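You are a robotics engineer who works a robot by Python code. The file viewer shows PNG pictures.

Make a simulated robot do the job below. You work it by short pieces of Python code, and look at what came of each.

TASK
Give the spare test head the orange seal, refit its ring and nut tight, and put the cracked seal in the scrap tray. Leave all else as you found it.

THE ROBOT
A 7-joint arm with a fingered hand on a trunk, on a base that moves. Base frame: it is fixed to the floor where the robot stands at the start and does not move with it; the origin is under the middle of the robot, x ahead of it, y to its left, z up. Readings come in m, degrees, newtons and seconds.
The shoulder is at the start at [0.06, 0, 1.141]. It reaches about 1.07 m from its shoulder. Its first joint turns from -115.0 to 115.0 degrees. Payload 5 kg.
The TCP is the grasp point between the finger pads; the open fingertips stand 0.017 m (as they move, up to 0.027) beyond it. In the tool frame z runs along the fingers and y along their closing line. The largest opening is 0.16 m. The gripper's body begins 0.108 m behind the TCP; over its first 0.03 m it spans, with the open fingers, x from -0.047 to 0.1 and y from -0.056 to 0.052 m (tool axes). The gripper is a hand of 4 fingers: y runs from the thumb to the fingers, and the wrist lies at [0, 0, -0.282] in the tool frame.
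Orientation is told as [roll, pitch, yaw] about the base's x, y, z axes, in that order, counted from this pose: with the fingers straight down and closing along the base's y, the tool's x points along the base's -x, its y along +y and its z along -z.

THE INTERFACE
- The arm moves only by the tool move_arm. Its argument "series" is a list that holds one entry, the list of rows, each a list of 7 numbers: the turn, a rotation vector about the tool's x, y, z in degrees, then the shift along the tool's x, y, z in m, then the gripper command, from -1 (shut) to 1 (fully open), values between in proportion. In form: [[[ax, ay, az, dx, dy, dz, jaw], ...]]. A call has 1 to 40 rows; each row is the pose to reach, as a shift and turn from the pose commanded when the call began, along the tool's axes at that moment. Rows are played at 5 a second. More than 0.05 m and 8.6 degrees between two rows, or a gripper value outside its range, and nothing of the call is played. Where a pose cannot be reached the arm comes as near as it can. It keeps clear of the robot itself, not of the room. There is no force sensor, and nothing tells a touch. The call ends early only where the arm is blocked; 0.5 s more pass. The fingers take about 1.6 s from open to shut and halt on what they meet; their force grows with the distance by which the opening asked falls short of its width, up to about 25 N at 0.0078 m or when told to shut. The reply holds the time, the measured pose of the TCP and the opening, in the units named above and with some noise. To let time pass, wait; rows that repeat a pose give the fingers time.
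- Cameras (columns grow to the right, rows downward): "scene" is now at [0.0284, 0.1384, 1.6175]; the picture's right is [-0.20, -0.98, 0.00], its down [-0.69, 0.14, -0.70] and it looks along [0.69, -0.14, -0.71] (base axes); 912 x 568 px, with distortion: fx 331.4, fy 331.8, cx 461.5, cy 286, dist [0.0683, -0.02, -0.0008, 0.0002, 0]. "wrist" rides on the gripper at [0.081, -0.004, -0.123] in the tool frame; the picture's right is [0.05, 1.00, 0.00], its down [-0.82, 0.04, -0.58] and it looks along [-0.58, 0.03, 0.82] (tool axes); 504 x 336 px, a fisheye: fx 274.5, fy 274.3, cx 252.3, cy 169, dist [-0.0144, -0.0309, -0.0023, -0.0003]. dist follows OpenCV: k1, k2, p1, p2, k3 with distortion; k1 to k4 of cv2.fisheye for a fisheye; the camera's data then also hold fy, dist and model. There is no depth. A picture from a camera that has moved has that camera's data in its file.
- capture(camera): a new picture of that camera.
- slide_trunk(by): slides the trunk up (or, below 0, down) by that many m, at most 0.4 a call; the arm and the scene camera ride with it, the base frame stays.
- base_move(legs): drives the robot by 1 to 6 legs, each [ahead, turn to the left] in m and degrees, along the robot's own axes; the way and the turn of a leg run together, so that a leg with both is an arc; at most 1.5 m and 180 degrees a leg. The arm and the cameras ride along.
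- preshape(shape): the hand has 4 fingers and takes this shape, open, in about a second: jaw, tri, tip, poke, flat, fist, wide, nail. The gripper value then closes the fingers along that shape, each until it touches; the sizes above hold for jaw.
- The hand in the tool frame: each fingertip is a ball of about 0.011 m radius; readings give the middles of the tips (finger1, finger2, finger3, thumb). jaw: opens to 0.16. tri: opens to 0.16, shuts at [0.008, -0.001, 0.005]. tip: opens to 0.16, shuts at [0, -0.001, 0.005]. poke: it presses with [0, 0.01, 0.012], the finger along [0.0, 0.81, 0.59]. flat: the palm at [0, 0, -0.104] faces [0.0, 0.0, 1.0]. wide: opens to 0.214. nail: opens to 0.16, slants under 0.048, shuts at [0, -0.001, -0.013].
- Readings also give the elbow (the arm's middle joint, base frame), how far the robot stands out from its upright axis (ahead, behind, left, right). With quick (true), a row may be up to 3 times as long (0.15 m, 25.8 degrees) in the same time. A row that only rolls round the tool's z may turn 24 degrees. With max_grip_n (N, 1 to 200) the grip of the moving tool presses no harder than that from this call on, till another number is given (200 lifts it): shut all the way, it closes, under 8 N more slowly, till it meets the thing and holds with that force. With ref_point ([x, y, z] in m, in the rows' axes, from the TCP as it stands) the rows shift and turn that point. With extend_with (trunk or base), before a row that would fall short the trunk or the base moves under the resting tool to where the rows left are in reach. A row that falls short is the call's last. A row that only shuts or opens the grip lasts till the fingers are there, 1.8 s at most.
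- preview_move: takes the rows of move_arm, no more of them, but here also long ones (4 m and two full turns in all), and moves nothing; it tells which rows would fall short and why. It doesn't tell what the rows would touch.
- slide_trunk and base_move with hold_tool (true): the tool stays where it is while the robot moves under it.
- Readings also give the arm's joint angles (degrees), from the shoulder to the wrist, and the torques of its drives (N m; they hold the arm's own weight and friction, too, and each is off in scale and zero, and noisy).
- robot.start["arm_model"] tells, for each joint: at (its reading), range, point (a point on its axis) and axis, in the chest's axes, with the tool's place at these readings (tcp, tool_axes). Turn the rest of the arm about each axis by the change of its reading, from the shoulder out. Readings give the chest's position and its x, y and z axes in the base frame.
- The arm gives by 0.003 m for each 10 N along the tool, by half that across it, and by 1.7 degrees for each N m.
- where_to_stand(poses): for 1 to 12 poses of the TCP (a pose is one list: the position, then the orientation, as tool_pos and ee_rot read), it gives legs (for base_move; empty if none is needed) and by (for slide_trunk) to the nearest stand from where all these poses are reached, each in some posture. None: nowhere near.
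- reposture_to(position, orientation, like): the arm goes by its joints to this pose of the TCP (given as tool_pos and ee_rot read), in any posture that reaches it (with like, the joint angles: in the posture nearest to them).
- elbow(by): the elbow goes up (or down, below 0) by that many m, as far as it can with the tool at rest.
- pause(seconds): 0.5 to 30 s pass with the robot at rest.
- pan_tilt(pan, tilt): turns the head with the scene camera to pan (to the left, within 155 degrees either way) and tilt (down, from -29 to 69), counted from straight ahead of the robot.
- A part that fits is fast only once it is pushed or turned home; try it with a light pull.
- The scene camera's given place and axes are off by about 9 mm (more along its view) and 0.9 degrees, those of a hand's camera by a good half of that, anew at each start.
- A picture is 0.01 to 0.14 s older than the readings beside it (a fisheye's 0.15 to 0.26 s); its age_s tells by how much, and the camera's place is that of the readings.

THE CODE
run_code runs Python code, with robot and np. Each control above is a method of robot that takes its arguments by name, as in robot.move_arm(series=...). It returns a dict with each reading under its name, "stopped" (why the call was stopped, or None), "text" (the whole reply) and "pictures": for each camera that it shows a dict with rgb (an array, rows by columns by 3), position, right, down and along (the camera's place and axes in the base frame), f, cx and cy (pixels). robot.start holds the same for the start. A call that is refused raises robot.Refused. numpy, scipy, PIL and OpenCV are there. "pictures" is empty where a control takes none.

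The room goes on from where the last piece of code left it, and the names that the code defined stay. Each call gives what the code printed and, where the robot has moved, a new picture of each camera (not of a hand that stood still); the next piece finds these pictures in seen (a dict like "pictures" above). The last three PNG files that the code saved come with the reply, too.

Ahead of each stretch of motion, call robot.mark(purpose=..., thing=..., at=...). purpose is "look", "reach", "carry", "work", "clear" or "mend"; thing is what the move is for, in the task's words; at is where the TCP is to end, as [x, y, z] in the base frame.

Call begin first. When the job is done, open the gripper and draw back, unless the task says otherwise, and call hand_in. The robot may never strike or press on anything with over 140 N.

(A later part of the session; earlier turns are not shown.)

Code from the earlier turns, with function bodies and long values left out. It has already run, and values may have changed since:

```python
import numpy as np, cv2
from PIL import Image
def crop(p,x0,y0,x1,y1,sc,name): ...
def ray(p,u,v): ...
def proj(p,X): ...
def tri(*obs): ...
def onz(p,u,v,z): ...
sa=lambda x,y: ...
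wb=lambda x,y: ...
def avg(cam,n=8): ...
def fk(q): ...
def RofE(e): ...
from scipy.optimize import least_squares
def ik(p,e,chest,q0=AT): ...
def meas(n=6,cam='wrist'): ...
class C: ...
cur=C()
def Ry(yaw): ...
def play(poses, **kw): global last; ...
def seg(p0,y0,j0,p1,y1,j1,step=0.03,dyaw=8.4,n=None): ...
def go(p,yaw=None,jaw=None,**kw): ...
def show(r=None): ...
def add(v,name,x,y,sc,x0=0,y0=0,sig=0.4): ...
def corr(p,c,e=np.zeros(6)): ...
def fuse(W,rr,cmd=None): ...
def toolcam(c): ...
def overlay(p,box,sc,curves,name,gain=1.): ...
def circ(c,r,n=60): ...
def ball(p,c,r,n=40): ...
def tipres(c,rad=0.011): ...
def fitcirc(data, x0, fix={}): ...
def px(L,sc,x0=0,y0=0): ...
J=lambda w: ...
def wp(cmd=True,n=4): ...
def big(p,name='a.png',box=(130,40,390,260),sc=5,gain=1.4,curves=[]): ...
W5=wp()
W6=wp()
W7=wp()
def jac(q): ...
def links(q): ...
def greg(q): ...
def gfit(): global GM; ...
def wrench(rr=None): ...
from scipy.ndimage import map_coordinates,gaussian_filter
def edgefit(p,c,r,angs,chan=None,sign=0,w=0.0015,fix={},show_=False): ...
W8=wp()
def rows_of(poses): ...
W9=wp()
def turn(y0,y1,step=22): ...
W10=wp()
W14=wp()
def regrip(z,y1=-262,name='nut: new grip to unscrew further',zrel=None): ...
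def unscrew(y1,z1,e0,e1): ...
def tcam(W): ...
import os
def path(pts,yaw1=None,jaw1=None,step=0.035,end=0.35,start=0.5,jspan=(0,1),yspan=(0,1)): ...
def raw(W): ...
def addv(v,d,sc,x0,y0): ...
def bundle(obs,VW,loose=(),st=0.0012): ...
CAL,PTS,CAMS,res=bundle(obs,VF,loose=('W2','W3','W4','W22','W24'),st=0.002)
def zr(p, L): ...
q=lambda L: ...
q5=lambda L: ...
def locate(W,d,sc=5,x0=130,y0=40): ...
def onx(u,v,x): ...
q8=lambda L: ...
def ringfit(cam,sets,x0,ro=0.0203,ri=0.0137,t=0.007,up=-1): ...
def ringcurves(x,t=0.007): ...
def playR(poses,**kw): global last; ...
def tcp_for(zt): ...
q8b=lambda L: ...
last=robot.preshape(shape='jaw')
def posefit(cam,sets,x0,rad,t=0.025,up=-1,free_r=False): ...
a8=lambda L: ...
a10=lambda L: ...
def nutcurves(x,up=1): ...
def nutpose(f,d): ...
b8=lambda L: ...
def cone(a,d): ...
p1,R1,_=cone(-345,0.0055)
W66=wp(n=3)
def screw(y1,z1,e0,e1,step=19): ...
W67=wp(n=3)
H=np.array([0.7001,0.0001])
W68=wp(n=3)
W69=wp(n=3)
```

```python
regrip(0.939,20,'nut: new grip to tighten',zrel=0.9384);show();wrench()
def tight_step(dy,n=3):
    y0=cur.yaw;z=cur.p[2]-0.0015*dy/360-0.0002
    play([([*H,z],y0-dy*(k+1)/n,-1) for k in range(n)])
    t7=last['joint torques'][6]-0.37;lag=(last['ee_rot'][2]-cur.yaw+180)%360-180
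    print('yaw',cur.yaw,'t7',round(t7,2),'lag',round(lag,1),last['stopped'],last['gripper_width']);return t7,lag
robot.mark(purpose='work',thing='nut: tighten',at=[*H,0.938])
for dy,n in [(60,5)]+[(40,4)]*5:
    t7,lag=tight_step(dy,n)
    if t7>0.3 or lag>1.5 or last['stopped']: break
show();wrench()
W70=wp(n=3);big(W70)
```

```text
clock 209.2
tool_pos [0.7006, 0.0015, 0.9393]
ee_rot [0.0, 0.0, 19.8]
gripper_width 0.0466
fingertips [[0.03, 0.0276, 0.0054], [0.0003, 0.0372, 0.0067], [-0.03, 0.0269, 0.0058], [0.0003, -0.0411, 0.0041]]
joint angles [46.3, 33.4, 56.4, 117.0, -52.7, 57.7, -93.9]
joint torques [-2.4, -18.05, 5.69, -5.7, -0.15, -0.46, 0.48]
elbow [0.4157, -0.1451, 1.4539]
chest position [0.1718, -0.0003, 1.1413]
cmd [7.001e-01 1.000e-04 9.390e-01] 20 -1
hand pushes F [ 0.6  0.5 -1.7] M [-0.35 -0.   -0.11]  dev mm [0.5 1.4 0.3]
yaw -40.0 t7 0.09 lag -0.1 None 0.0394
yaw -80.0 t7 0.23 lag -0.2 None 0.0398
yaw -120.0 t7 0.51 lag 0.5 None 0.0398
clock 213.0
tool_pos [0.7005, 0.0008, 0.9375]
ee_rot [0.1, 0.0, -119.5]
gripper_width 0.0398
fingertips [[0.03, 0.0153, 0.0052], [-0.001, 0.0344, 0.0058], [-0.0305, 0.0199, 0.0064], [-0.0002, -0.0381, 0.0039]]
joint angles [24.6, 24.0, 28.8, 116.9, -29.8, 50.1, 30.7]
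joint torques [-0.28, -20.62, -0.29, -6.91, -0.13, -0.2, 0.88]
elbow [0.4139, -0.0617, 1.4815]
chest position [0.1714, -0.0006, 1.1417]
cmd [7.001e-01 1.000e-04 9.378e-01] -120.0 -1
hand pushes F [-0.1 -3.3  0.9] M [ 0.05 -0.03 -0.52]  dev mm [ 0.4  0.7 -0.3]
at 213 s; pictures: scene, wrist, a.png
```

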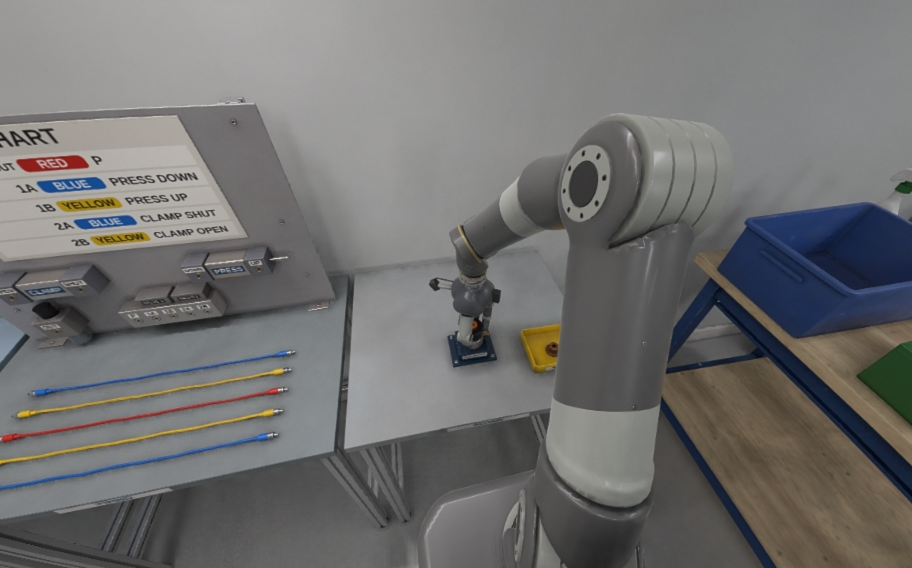

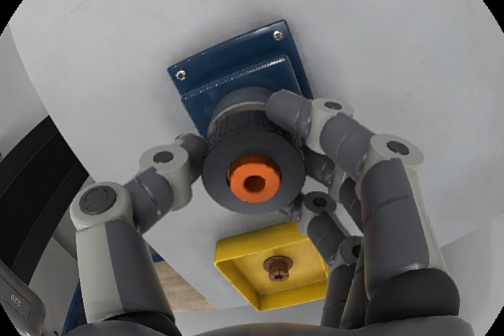

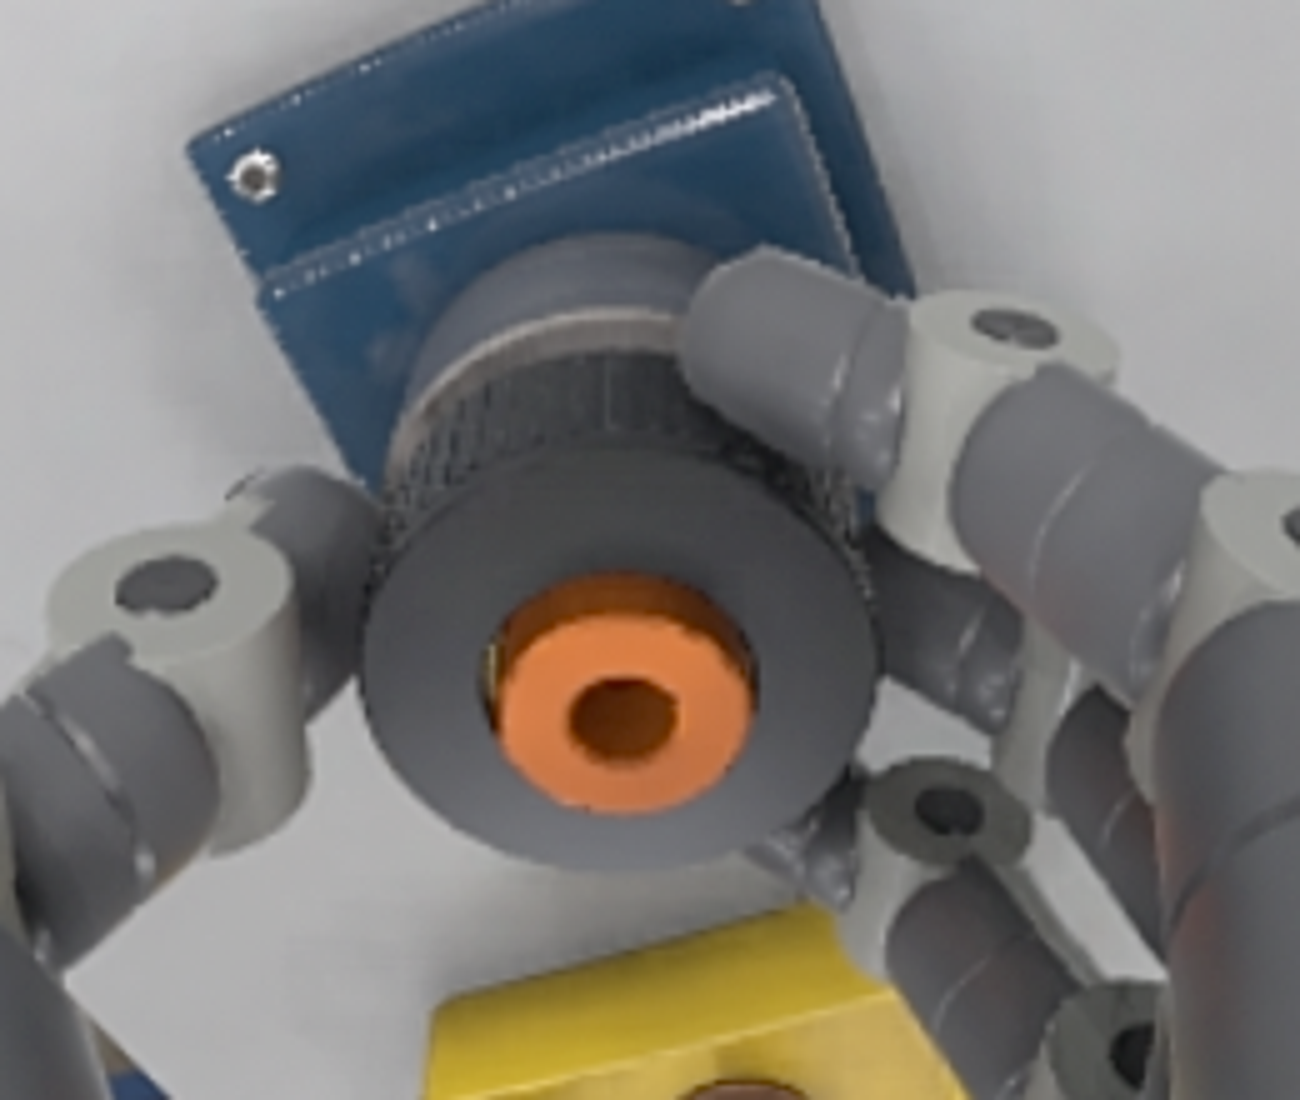

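```python
robot.mark(purpose='work',thing='nut: tighten',at=[*H,0.9375])
prev=0.51
for i in range(4):
    t7,lag=tight_step(14,3)
    if t7>1.3 or lag>3 or last['stopped'] or t7<prev+0.02: break
    prev=t7
show();wrench()
W71=wp(n=4);big(W71)
im=Image.new('RGB',(1200,1000))
for k,W in enumerate((W70,W71)):
    big(W,'t.png',box=(195,95,315,145),sc=10,gain=2.4);im.paste(Image.open('t.png'),(0,500*k))
os.remove('t.png');im.save('b.png')
```

```text
yaw -134.0 t7 0.54 lag 1.0 None 0.0397
yaw -148.0 t7 0.68 lag 1.2 None 0.0386
yaw -162.0 t7 0.96 lag 1.6 None 0.0377
yaw -176.0 t7 0.61 lag 1.5 None 0.0377
clock 216.7
tool_pos [0.703, 0.0008, 0.9373]
ee_rot [0.1, 0.0, -174.5]
gripper_width 0.0377
fingertips [[0.0305, 0.0099, 0.0053], [0.0001, 0.0361, 0.006], [-0.0302, 0.0229, 0.0071], [-0.0003, -0.0361, 0.0028]]
joint angles [15.4, 22.6, 18.1, 116.5, -23.3, 49.2, 80.6]
joint torques [0.31, -20.12, -0.91, -3.51, 0.13, 1.47, 0.98]
elbow [0.4126, -0.036, 1.484]
chest position [0.1727, -0.0007, 1.1402]
cmd [7.001e-01 1.000e-04 9.368e-01] -176.0 -1
hand pushes F [-7.1 -3.3  2. ] M [ 0.06 -0.03 -0.62]  dev mm [2.9 0.7 0.5]
at 217 s; pictures: scene, wrist, a.png, b.png
```

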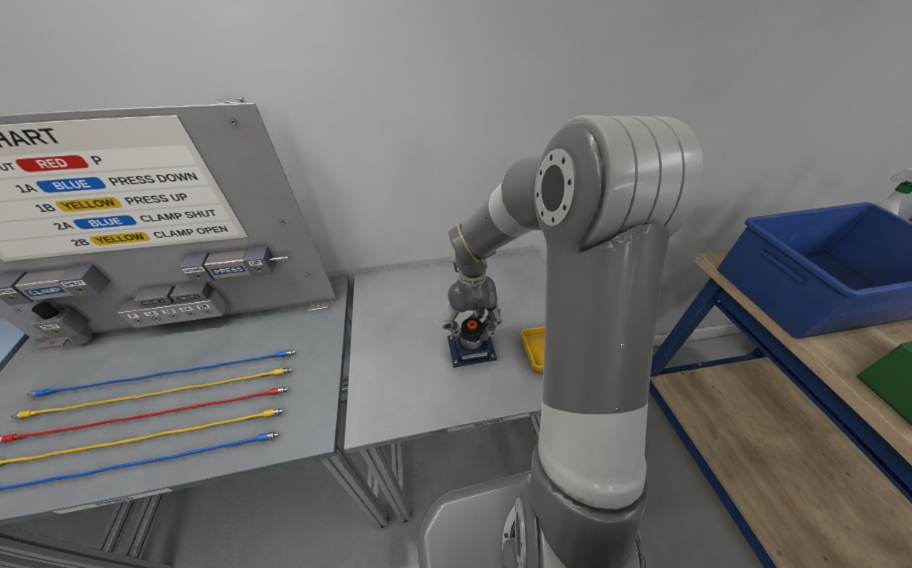

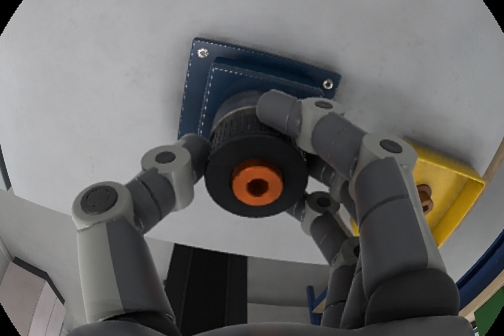

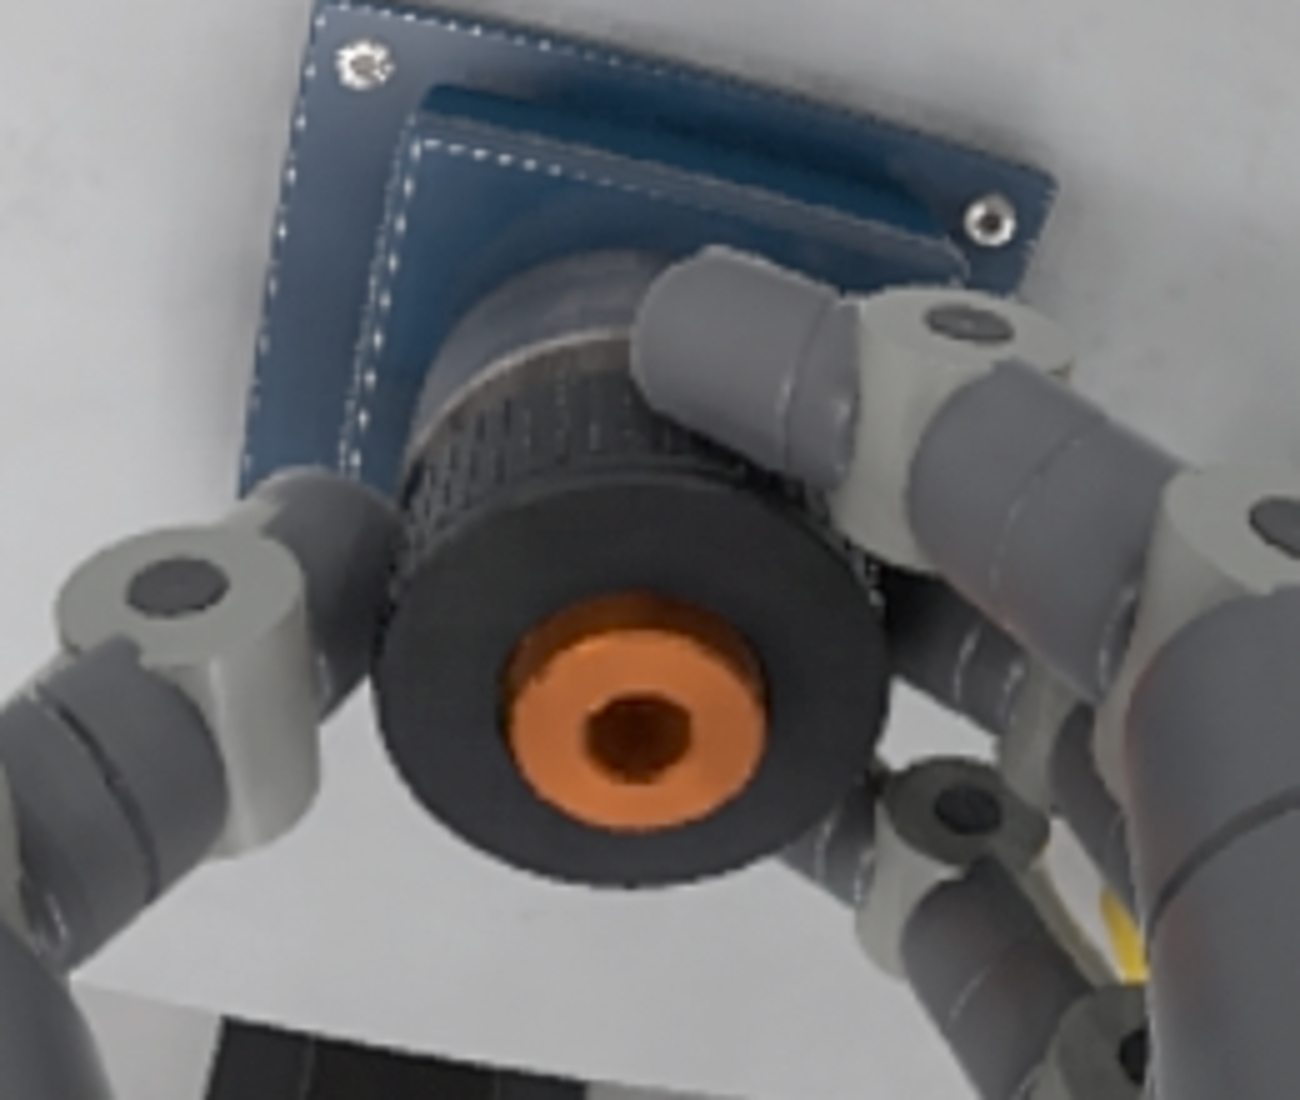

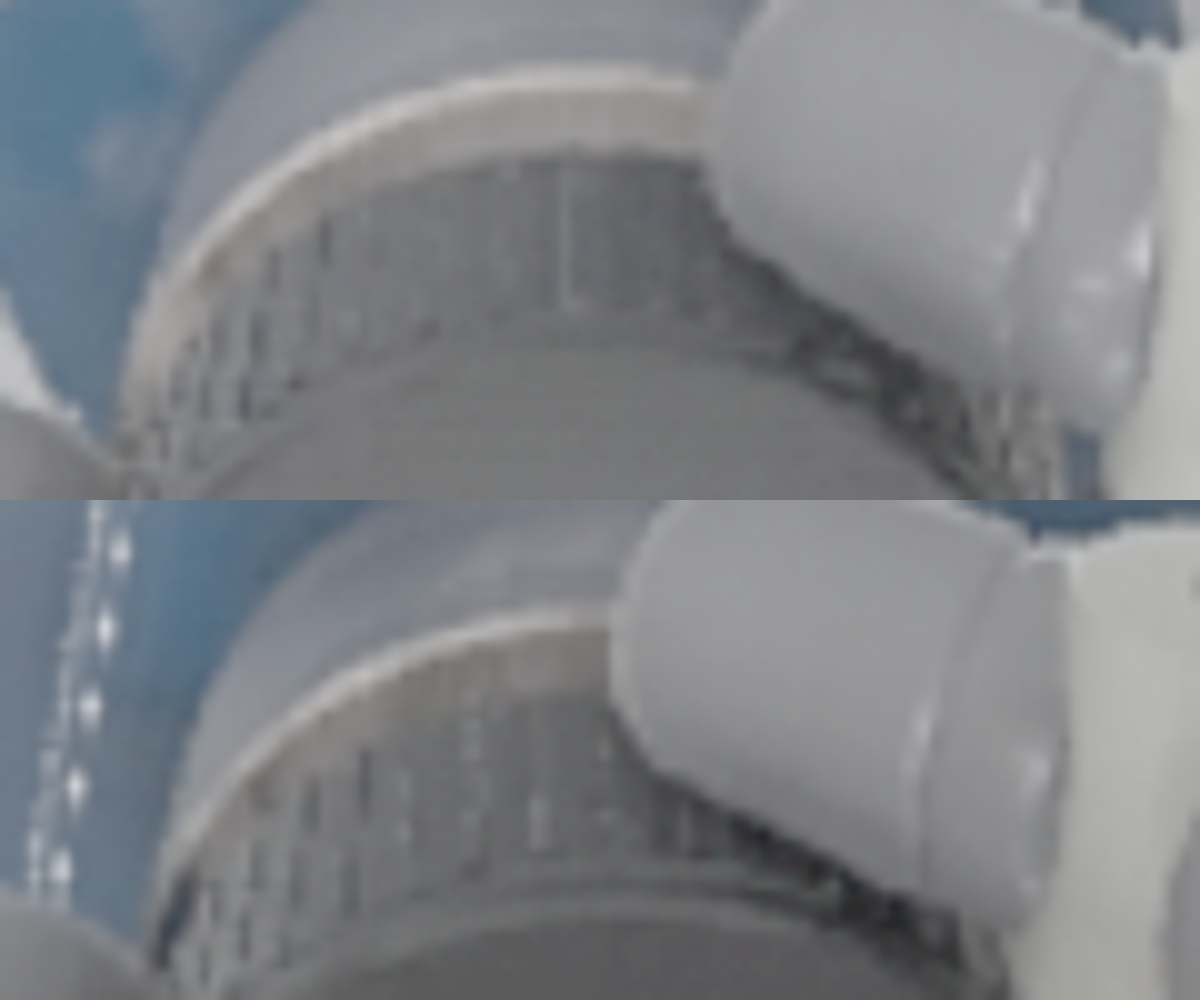

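```python
robot.mark(purpose='work',thing='nut: fresh grip for the last twist',at=[*H,0.938])
z=0.938
p0=cur.p.copy()
play([(p0,-174,-1),(p0,-174,J(0.072)),([*H,z],-167,J(0.072)),([*H,z],-150,J(0.072)),([*H,z],-140,J(0.072))]+[([*H,z],-140,-1)]*5);show();wrench()
seq=[(cur.yaw,wp(n=4))]
robot.mark(purpose='work',thing='nut: tighten',at=[*H,0.938])
for dy in (5,4,4,4,4):
    y=cur.yaw-dy
    play([([*H,z],y,-1)]*2)
    print(y,'t7',round(last['joint torques'][6]-0.37,2),'lag',round((last['ee_rot'][2]-y+180)%360-180,1),last['stopped'],[t[1] for t in last['fingertips']])
    seq.append((last['ee_rot'][2],wp(n=4)))
im=Image.new('RGB',(1100,6*240))
for k,(y,W) in enumerate(seq):
    big(W,'t.png',box=(200,104,310,128+0),sc=10,gain=2.4);im.paste(Image.open('t.png'),(0,240*k))
os.remove('t.png');im.save('b.png')
```

```text
clock 221.2
tool_pos [0.7014, -0.0005, 0.9367]
ee_rot [0.2, 0.1, -140.2]
gripper_width 0.0418
fingertips [[0.0301, 0.0205, 0.0054], [0.0001, 0.0361, 0.006], [-0.0305, 0.0215, 0.0066], [0.0001, -0.0381, 0.0044]]
joint angles [20.7, 23.1, 24.2, 117.1, -26.8, 49.3, 49.1]
joint torques [-1.82, -20.07, 1.82, -6.98, -0.05, -0.49, 0.5]
elbow [0.4095, -0.0498, 1.4829]
chest position [0.172, -0.0009, 1.1401]
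cmd [7.001e-01 1.000e-04 9.380e-01] -140 -1
hand pushes F [ 0.6 -0.1  0.2] M [-0.17  0.03 -0.13]  dev mm [ 1.3 -0.6 -1.3]
-145 t7 0.63 lag 1.1 None [0.0183, 0.0361, 0.0215, -0.0377]
-149 t7 0.58 lag 0.9 None [0.016, 0.0361, 0.0217, -0.0377]
-153 t7 0.48 lag 1.2 None [0.0141, 0.0361, 0.0222, -0.0377]
-157 t7 0.52 lag 1.1 None [0.0141, 0.0361, 0.0222, -0.0357]
-161 t7 0.8 lag 1.3 None [0.0141, 0.0361, 0.0222, -0.0357]
at 224 s; pictures: scene, wrist, b.png
```

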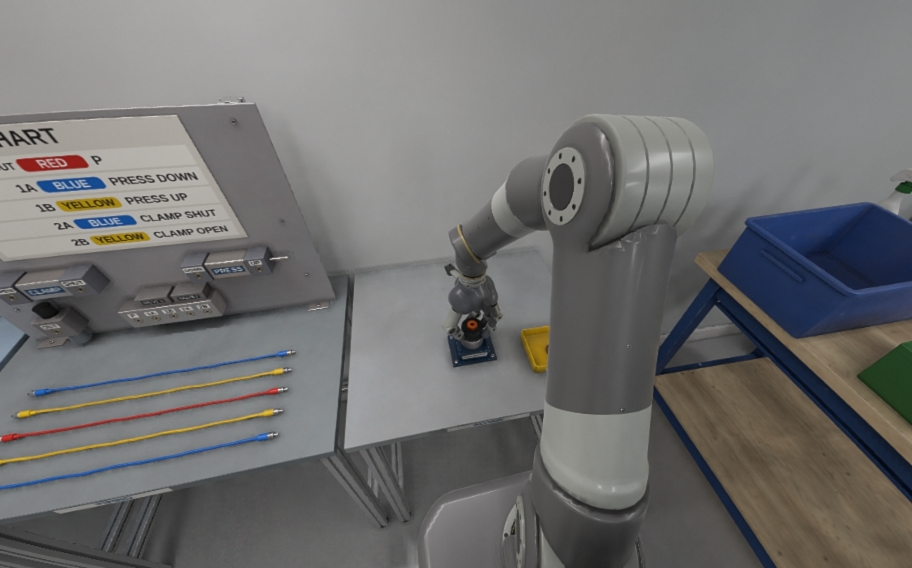

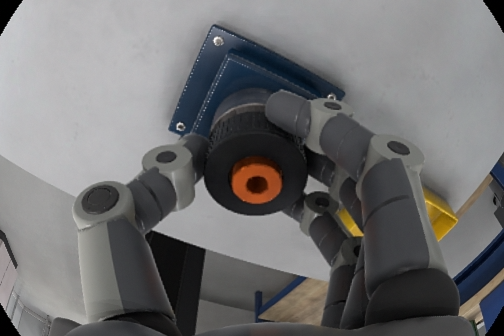

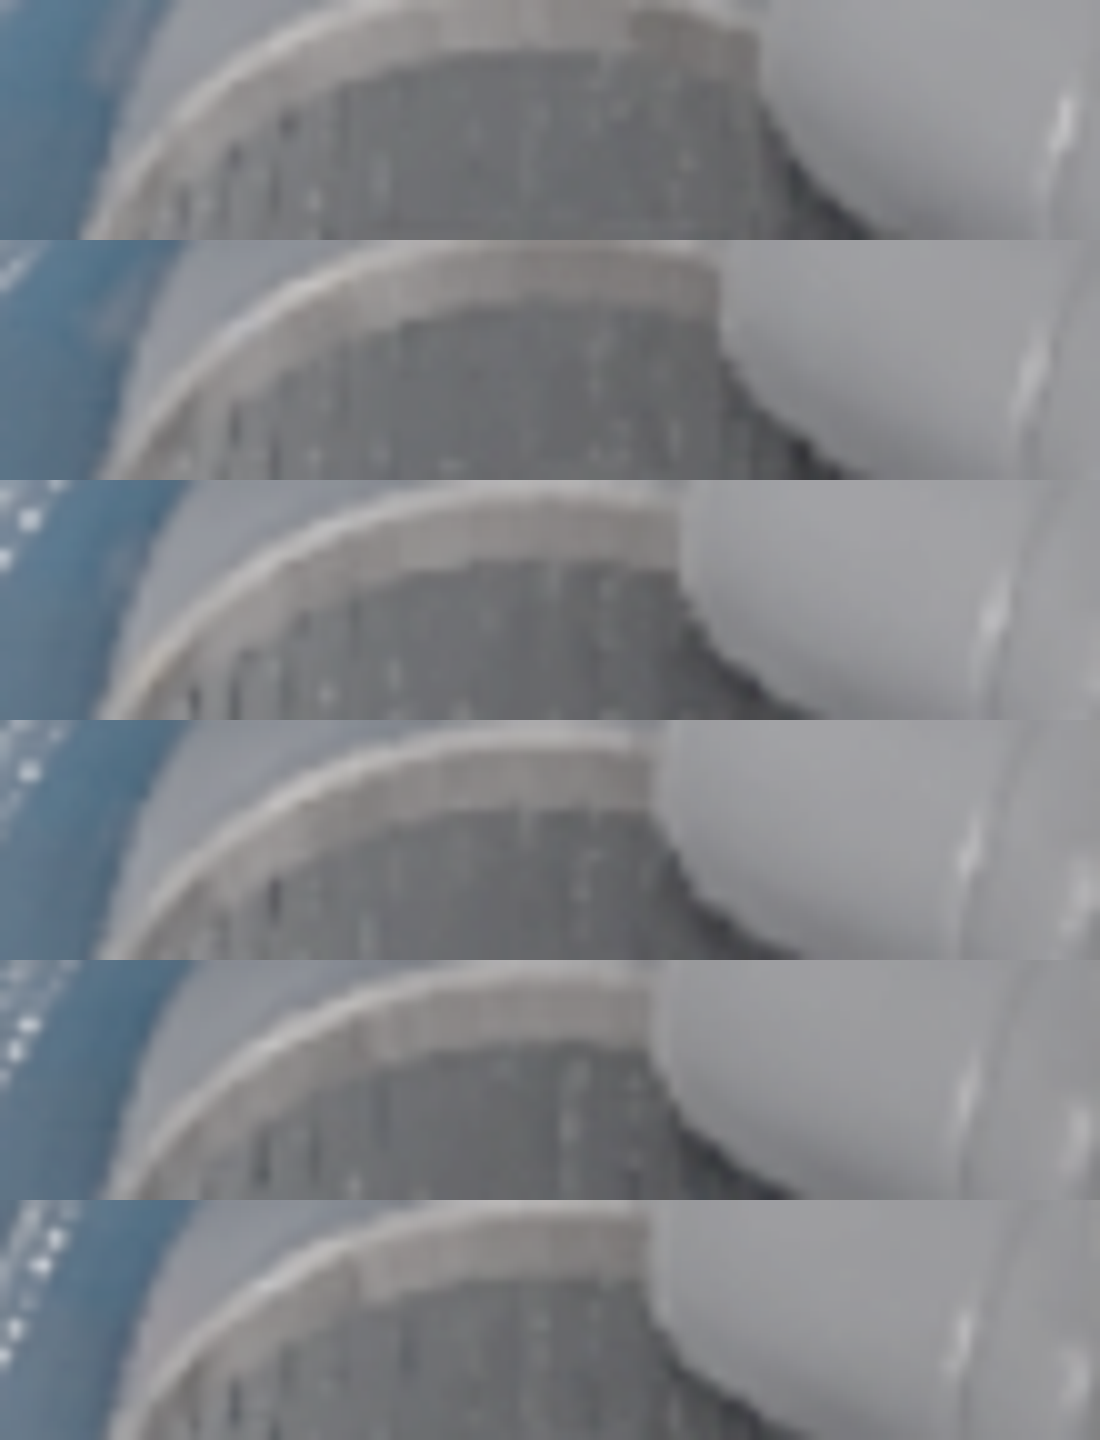

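```python
def autoloc(W,verbose=False):
    g=W['rgb'].astype(float);uvs=[];Xs=[]
    for k in('FL','FR','BL','BR'):
        u,v=proj(W,PTS[k])[0]
        if not(8<u<496 and 8<v<130): continue
        x0,y0=int(round(u)),int(round(v));pt=g[y0-8:y0+9,x0-8:x0+9]
        m=(pt[...,0]>0.85*pt[...,2])&(pt.mean(2)>25)
        from scipy.ndimage import label,binary_fill_holes
        lab,n=label(binary_fill_holes(m));l=lab[8,8]
        if l==0: continue
        ys,xs=np.nonzero(lab==l)
        if 35<len(ys)<130: uvs.append([x0-8+xs.mean(),y0-8+ys.mean()]);Xs.append(PTS[k])
    # body rim edge
    cam=W
    camaz=np.degrees(np.arctan2(W['position'][1]-0.0004,W['position'][0]-0.7001))
    L=edgefit(W,[0.7001,0.0004,0.956],0.0131,camaz+180+np.arange(-100,101,10),chan=[1,0,-1],w=0.004,sign=-1)
    def f(e):
        c=corr(W,np.zeros(6),e)
        r=[((proj(c,np.array(Xs))-np.array(uvs))/0.4).ravel()] if Xs else []
        r.append([(np.linalg.norm(onz(c,u,v,0.956)[:2]-[0.7001,0.0004])-0.0131)/0.0004 for u,v in L])
        return np.r_[np.concatenate(r),e[:3]/[0.003,0.003,0.001],e[3:]/[0.002,0.002,0.05]]
    e=least_squares(f,np.zeros(6),x_scale=0.001).x
    c=corr(W,np.zeros(6),e)
    print(len(Xs),(e[:3]*1000).round(1),np.degrees(e[3:]).round(1),'camaz',np.degrees(np.arctan2(c['position'][1]-0.0004,c['position'][0]-0.7001)).round(1))
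    return c
def unwrap(c,a0,a1):
    a=np.radians(np.arange(a0,a1,0.1));zs=np.linspace(0.949,0.924,110)
    X=np.stack(np.broadcast_arrays(0.7001+0.0285*np.cos(a)[None],0.0004+0.0285*np.sin(a)[None],zs[:,None]),-1).reshape(-1,3)
    uv=proj(c,X);return map_coordinates(c['rgb'].astype(float).mean(2),[uv[:,1],uv[:,0]],order=3).reshape(len(zs),-1)
cams=[autoloc(W) for W in [W70,W71]+[W for y,W in seq]]
U=[unwrap(c,5,125) for c in cams]
img=np.vstack([np.vstack([np.clip(128+(u-gaussian_filter(u,(3,40)))*14,0,255),np.zeros((8,u.shape[1]))]) for u in U]).astype(np.uint8)
Image.fromarray(img).save('a.png')
```

```text
2 [-2.4  2.5  0.1] [-0.  -0.1  2.4] camaz 66.6
1 [ 0.2  4.9 -0.1] [0.  0.  2.5] camaz 12.5
1 [ 0.8 -0.2  0.5] [-0.  -0.  -0.6] camaz 43.1
1 [-0.2  1.8 -0. ] [-0.  -0.   0.4] camaz 41.3
1 [0.8 0.6 0.2] [-0.   0.   0.2] camaz 36.0
2 [0.2 1.8 0.1] [-0.  -0.   1.1] camaz 33.4
2 [-1.4  4.1 -0.4] [-0.  -0.   2.9] camaz 31.1
3 [-0.1  3.5  0.6] [-0.1 -0.1  1.9] camaz 26.9
at 224 s; pictures: a.png
```

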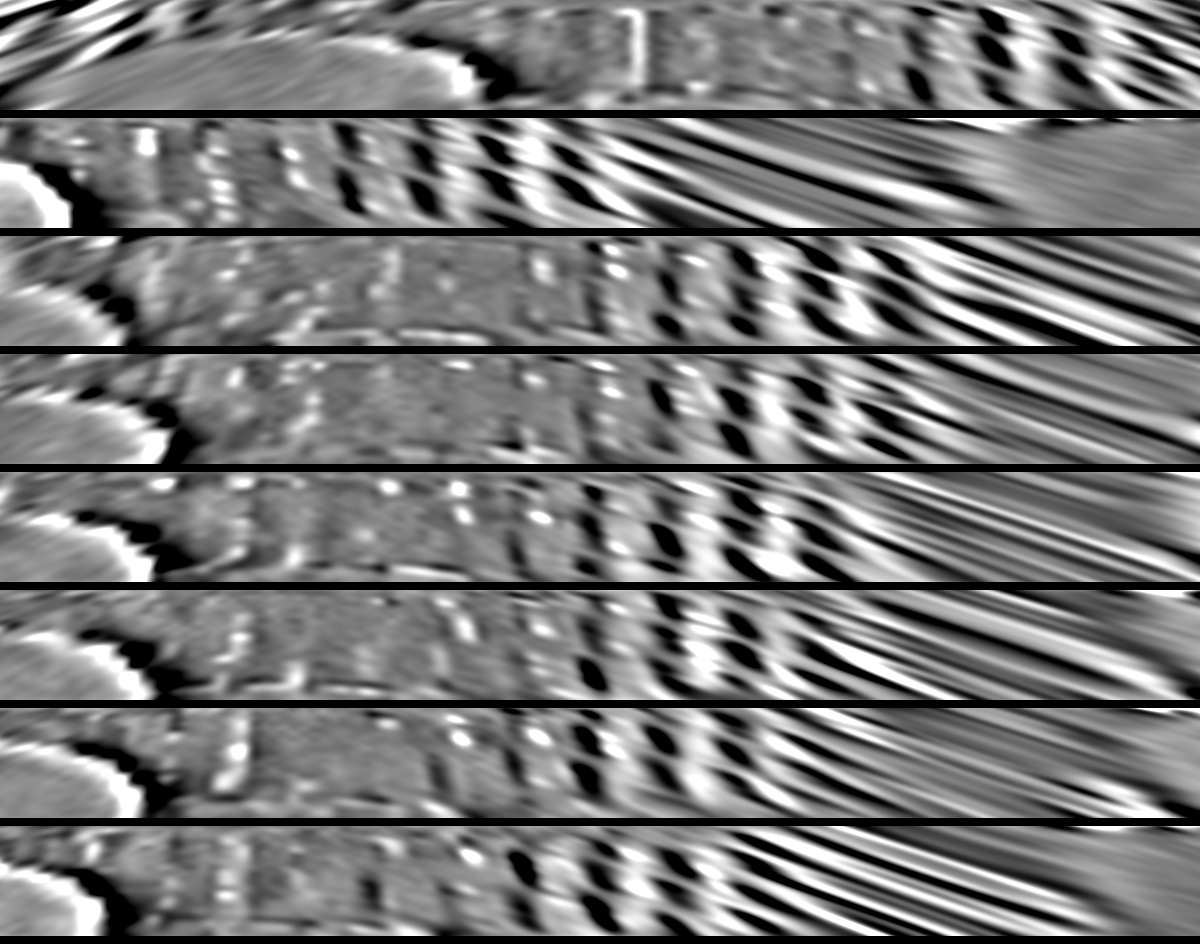

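```python
def subedge(p,c,r,angs,w,sign,chan=None):
    g=p['rgb'].astype(float);g=g.mean(2) if chan is None else g@np.array(chan)
    L=[];rs=np.linspace(r-w,r+w,161)
    for a in np.radians(angs):
        uv=proj(p,np.array(c)+np.outer(rs,[np.cos(a),np.sin(a),0]))
        v=map_coordinates(g,[uv[:,1],uv[:,0]],order=3);d=gaussian_filter(np.gradient(v),4)*sign
        L.append(tuple(uv[np.argmax(d[8:-8])+8]))
    return L
def nutheight(W,z0):
    c=W;az=np.degrees(np.arctan2(c['position'][1]-0.0004,c['position'][0]-0.7001))
    # far edge of the nut's top, and body's lit rim on the near side
    Ln=subedge(c,[0.7001,0.0004,z0],0.028,az+180+np.arange(-20,56,2.5),0.005,1)
    def fit(L,z,r):
        return least_squares(lambda x:[1000*(np.linalg.norm(onz(c,u,v,z)[:2]-x)-r) for u,v in L],[0.7001,0.0004],loss='soft_l1',f_scale=0.2,x_scale=.001)
    rn=fit(Ln,z0,0.028);cn=rn.x
    Lb=subedge(c,[*cn,0.9195],0.0305,az+np.arange(-12,45,2.5),0.0022,-1)
    u=np.array([np.cos(np.radians(az)),np.sin(np.radians(az))])
    db=np.median([np.linalg.norm(onz(c,a,b,0.9195)[:2]-cn) for a,b in Lb])
    return round(db*1000,2),np.sqrt(np.mean(rn.fun**2)).round(2)
for n,W in [('start W5',W5),('start W6',W6),('+120',W7),('+366',W10),('+732',W14)]+[('in 1053',W68),('in 1407',W69),('in 1547',W70),('in 1603',W71)]+[('end',W) for y,W in seq]:
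    print(n,nutheight(corr(raw(W),CAL),0.9505))
```

```text
start W5 (np.float64(30.45), np.float64(0.13))
start W6 (np.float64(30.58), np.float64(1.46))
+120 (np.float64(31.24), np.float64(1.35))
+366 (np.float64(31.77), np.float64(0.87))
+732 (np.float64(31.27), np.float64(1.3))
in 1053 (np.float64(30.8), np.float64(1.25))
in 1407 (np.float64(31.85), np.float64(1.05))
in 1547 (np.float64(30.94), np.float64(1.47))
in 1603 (np.float64(30.58), np.float64(0.6))
end (np.float64(30.64), np.float64(1.39))
end (np.float64(30.45), np.float64(1.23))
end (np.float64(30.89), np.float64(1.79))
end (np.float64(30.78), np.float64(1.97))
end (np.float64(30.99), np.float64(1.49))
end (np.float64(30.61), np.float64(1.17))
at 224 s; pictures: none, as the robot has not moved
```

```python
def nutheight(W,dbg=None):
    c=corr(raw(W),CAL);g=c['rgb'].astype(float).mean(2)
    tcm=tcam(W)
    # work in the tool frame: picture columns through the nut's middle
    cols=np.arange(236,262,1.0);far=[]
    for u in cols:
        vs=np.arange(196,226,0.05);v=map_coordinates(g,[vs,np.full_like(vs,u)],order=3);d=gaussian_filter(np.gradient(v),8);far.append((u,vs[np.argmax(d)]))
    rim=[]
    for u in np.arange(232,262,1.0):
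        vs=np.arange(88,116,0.05);v=map_coordinates(gaussian_filter(g,(0,0.7)),[vs,np.full_like(vs,u)],order=3)
        d=gaussian_filter(np.gradient(v),8);d[vs>far[10][1]-103]=-9;d[vs<far[10][1]-122]=-9;rim.append((u,vs[np.argmax(d)]))
    def fit(L,z,r): 
        q=least_squares(lambda x:[1000*(np.linalg.norm(onz(c,u,v,z)[:2]-x)-r) for u,v in L],[0.7001,0.0004],loss='soft_l1',f_scale=0.1,x_scale=.001);return q.x,np.median(np.abs(q.fun))
    a,ra=fit(far,0.9505,0.028);b,rb=fit(rim,0.9195,0.0305)
    u=(c['position'][:2]-b);dist=np.linalg.norm(u);u/=dist
    dz=-((a-b)@u)/((dist+0.028)/(c['position'][2]-0.9505))
    return round(dz*1000,2),round(ra,2),round(rb,2),round(far[18][1],1),round(rim[22][1],1)
for n,W in [('start W5',W5),('start W6',W6),('+120',W7),('+324',W8),('+366',W9),('+366',W10),('+732',W14),('in 699',W67),('in 1053',W68),('in 1407',W69),('in 1547',W70),('in 1603',W71)]+[('end',W) for y,W in seq]:
    print(n,*nutheight(W))
```

```text
start W5 0.0 0.07 0.11 201.8 91.0
start W6 0.21 0.07 0.05 208.5 94.5
+120 0.36 0.05 0.03 209.7 95.6
+324 2.25 0.1 0.06 208.5 94.3
+366 2.21 0.09 0.04 208.6 94.1
+366 1.35 0.1 0.08 208.6 94.6
+732 3.45 0.1 0.05 209.6 94.0
in 699 3.79 0.1 0.04 212.5 97.3
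in 1053 1.62 0.1 0.05 211.3 97.0
in 1407 0.21 0.11 0.04 213.2 99.5
in 1547 -0.12 0.16 0.07 213.7 101.0
in 1603 0.4 0.07 0.12 217.5 104.6
end -0.43 0.16 0.09 213.5 99.7
end -0.25 0.08 0.08 214.1 101.0
end -0.07 0.14 0.06 216.2 103.2
end 0.38 0.06 0.05 216.4 103.5
end 0.24 0.16 0.06 216.3 103.4
end 0.03 0.09 0.08 215.2 102.4
at 224 s; pictures: none, as the robot has not moved
```

```python
robot.mark(purpose='work',thing='nut: tighten',at=[*H,0.938])
play([([*H,0.938],y,-1) for y in (-168,-176,-184,-184)])
print('t7',round(last['joint torques'][6]-0.37,2),'lag',round((last['ee_rot'][2]-cur.yaw+180)%360-180,1),last['stopped']);show();wrench()
W72=wp(n=5)
cams2=[cams[1],cams[-1],autoloc(W72)]
U=[unwrap(c,-20,100) for c in cams2]
img=np.vstack([np.vstack([np.clip(128+(u-gaussian_filter(u,(3,40)))*14,0,255),np.zeros((8,u.shape[1]))]) for u in U]).astype(np.uint8)
Image.fromarray(img).save('a.png');print(nutheight(W72))
```

```text
t7 0.75 lag 1.6 None
clock 225.0
tool_pos [0.7038, 0.001, 0.9389]
ee_rot [0.5, 0.0, 177.6]
gripper_width 0.0379
fingertips [[0.0298, 0.0097, 0.0046], [0.0001, 0.0361, 0.006], [-0.0305, 0.0238, 0.0068], [0.0004, -0.0357, 0.0041]]
joint angles [13.3, 22.3, 15.8, 116.5, -22.3, 49.2, 87.7]
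joint torques [-0.03, -19.76, 0.24, -2.85, 0.52, 1.84, 1.12]
elbow [0.4105, -0.0338, 1.4834]
chest position [0.1727, -0.0009, 1.1398]
cmd [7.001e-01 1.000e-04 9.380e-01] -184 -1
hand pushes F [-8.2 -1.3  2. ] M [ 0.01 -0.03 -0.75]  dev mm [3.7 0.9 0.9]
2 [1.4 3.1 0.2] [0.1 0.  1.7] camaz 4.1
(np.float64(0.39), np.float64(0.08), np.float64(0.09), np.float64(216.5), np.float64(104.4))
at 225 s; pictures: scene, wrist, a.png
```

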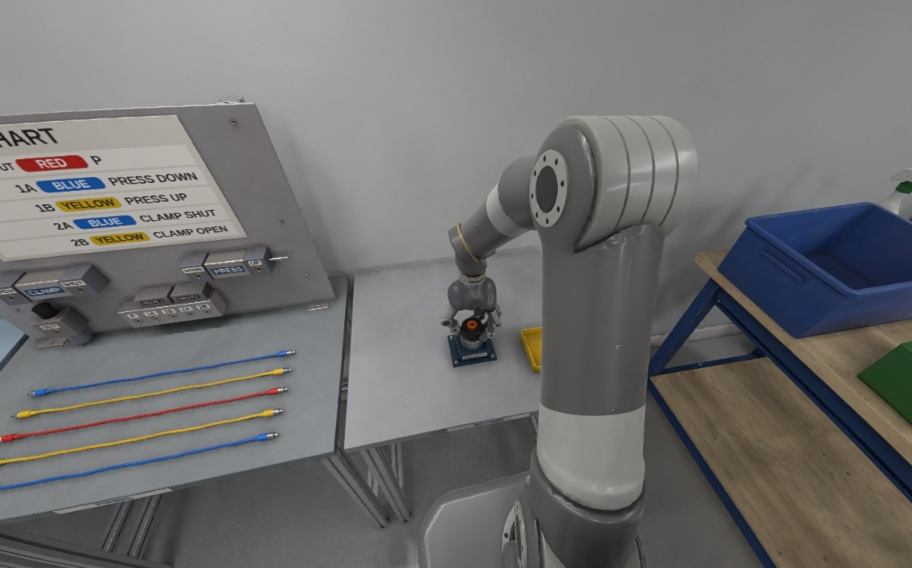

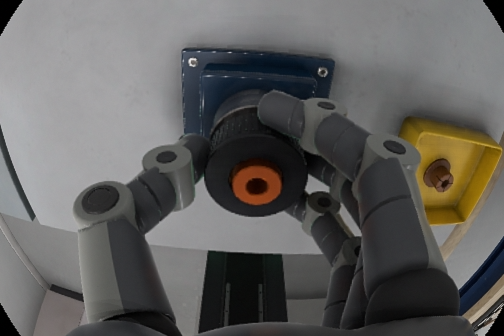

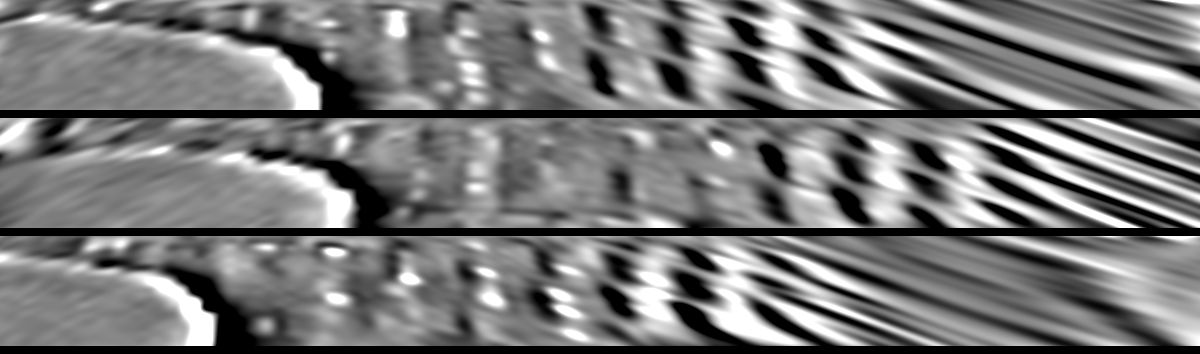

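```python
print(cur.p,cur.yaw,cur.jaw)
print(last['text'][:1500])
rows=path([[0.70,0,1.0],[0.62,-0.08,1.10]],jaw1=1)
for r in rows: print(np.round(r[0],3),r[1],r[2])
```

```text
[7.001e-01 1.000e-04 9.380e-01] -184 -1
clock: 225.0
tool_pos: [0.7038, 0.001, 0.9389]
ee_rot: [0.5, 0.0, 177.6]
gripper_width: 0.0379
shape: jaw
fingertips: [[0.0298, 0.0097, 0.0046], [0.0001, 0.0361, 0.006], [-0.0305, 0.0238, 0.0068], [0.0004, -0.0357, 0.0041]]
joint angles: [13.3, 22.3, 15.8, 116.5, -22.3, 49.2, 87.7]
joint torques: [-0.03, -19.76, 0.24, -2.85, 0.52, 1.84, 1.12]
elbow: [0.4105, -0.0338, 1.4834]
joints allow a turn about the tool's z of: [200.0, -290.0]
trunk travel left (down, up): [-0.75, 0.24]
robot x, y, heading: [0.1748, -0.0001, -0.1]
stands out: [0.639, 0.302, 0.345, 0.345]
chest position: [0.1727, -0.0009, 1.1398]
chest axes: [[1.0, -0.0015, -0.0008], [0.0015, 1.0, -0.0001], [0.0008, 0.0001, 1.0]]
head pan, tilt: [-11.6, 45.2]
[0.7   0.    0.955] -184.0 -0.8467432950191571
[0.7   0.    0.989] -184.0 -0.5402298850574713
[ 0.697 -0.003  1.022] -184.0 -0.23371647509578553
[ 0.683 -0.017  1.05 ] -184.0 0.07279693486590033
[ 0.664 -0.036  1.071] -184.0 0.3793103448275861
[ 0.643 -0.057  1.087] -184.0 0.685823754789272
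[ 0.628 -0.072  1.096] -184.0 0.8927203065134097
[ 0.62 -0.08  1.1 ] -184.0 0.9999999999999998
at 225 s; pictures: none, as the robot has not moved
```

```python
robot.mark(purpose='clear', thing='nut', at=[0.60,-0.08,1.10])
p0=cur.p.copy()
rows=[(p0,-183.0,J(0.085))]
play(rows)
print(last['text'][:400])
play(path([[0.70,0,1.0],[0.60,-0.08,1.10]],jaw1=1,jspan=(0.15,1)))
print(last['text'][:900])
```

```text
clock: 225.7
tool_pos: [0.7041, 0.0013, 0.9386]
ee_rot: [-0.2, 0.2, 177.3]
gripper_width: 0.0426
shape: jaw
fingertips: [[0.0301, 0.0088, 0.0034], [0.0001, 0.0389, 0.0071], [-0.0297, 0.0272, 0.0072], [0.0004, -0.0392, 0.0039]]
joint angles: [13.7, 22.2, 15.9, 116.6, -21.6, 48.9, 87.5]
joint torques: [-0.83, -19.11, -0.51, -2.29, -0.05, 1.49, 0.5]
elbow: [0.4118, -0.0335, 1.4847]
joints allow a tur
clock: 228.4
tool_pos: [0.5991, -0.0789, 1.1004]
ee_rot: [-0.1, 0.1, 177.0]
gripper_width: 0.1599
shape: jaw
fingertips: [[0.0305, 0.091, 0.0066], [-0.0003, 0.0893, 0.0069], [-0.0301, 0.0888, 0.0069], [-0.0003, -0.0908, 0.0048]]
joint angles: [22.7, -4.5, 10.0, 122.1, -19.3, 73.3, 59.4]
joint torques: [-2.41, -11.77, -0.02, -8.98, -0.18, -0.4, 0.37]
elbow: [0.2433, 0.0047, 1.5311]
joints allow a turn about the tool's z of: [110.0, -230.0]
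trunk travel left (down, up): [-0.75, 0.24]
robot x, y, heading: [0.1747, -0.0001, -0.1]
stands out: [0.535, 0.302, 0.345, 0.345]
chest position: [0.1719, -0.001, 1.1397]
chest axes: [[1.0, -0.0013, -0.0001], [0.0013, 1.0, 0.0], [0.0001, 0.0, 1.0]]
head pan, tilt: [-11.6, 45.2]
at 228 s; pictures: scene, wrist
```

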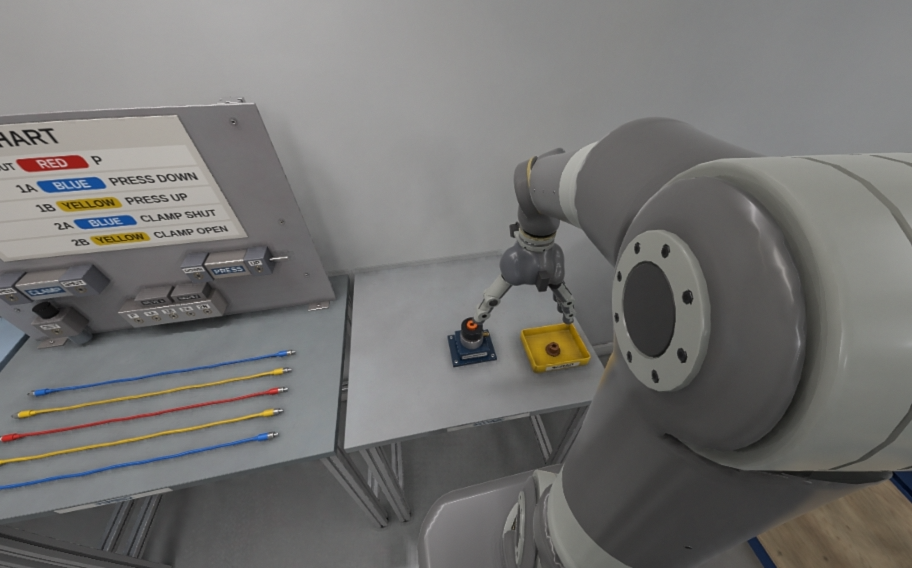

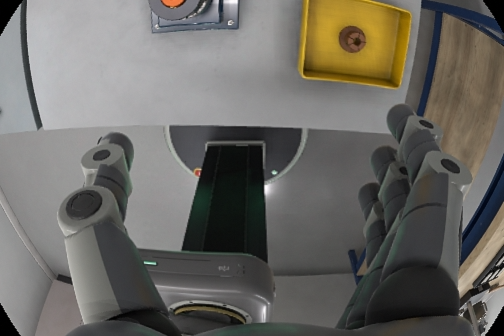

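```python
from PIL import Image
def stack(cam,n=8):
    a=[robot.capture(camera=cam)['pictures'][cam]['rgb'].astype(float) for _ in range(n)]
    return np.mean(a,0).astype(np.uint8)
S=stack('scene');Wp=stack('wrist',4)
Image.fromarray(S[295:385,430:605]).resize((175*7,90*7),Image.BICUBIC).save('final_scene.png')
Image.fromarray(Wp[0:110,130:430]).resize((300*4,110*4),Image.BICUBIC).save('final_wrist.png')
```

```text
at 228 s; pictures: final_scene.png, final_wrist.png
```

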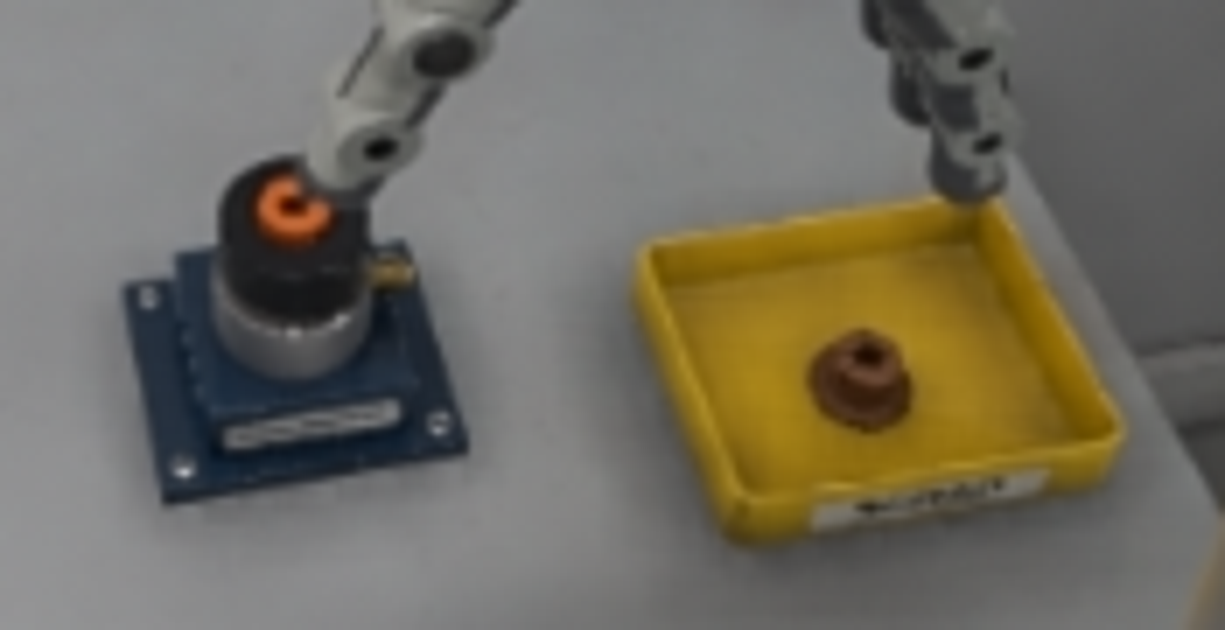

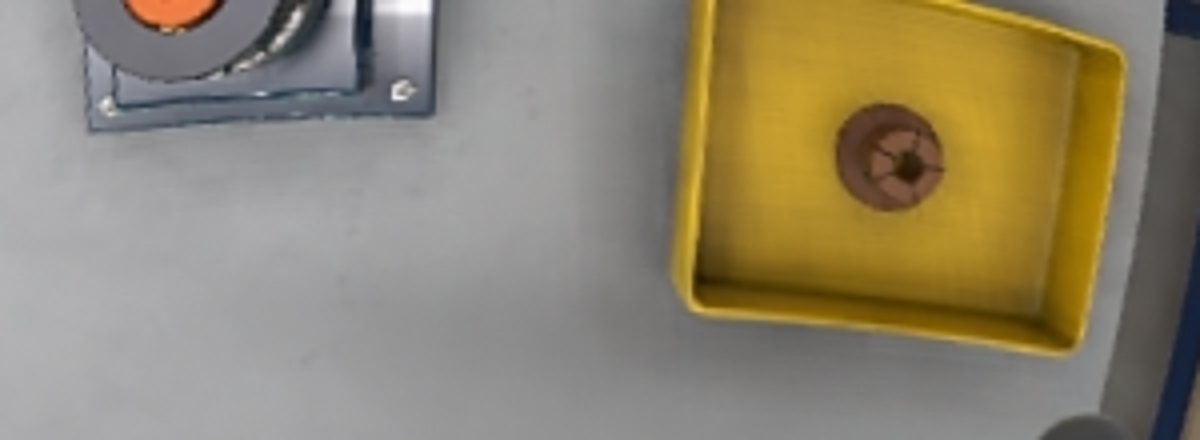

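Request:
hand_in()

```text
Handed in.
```

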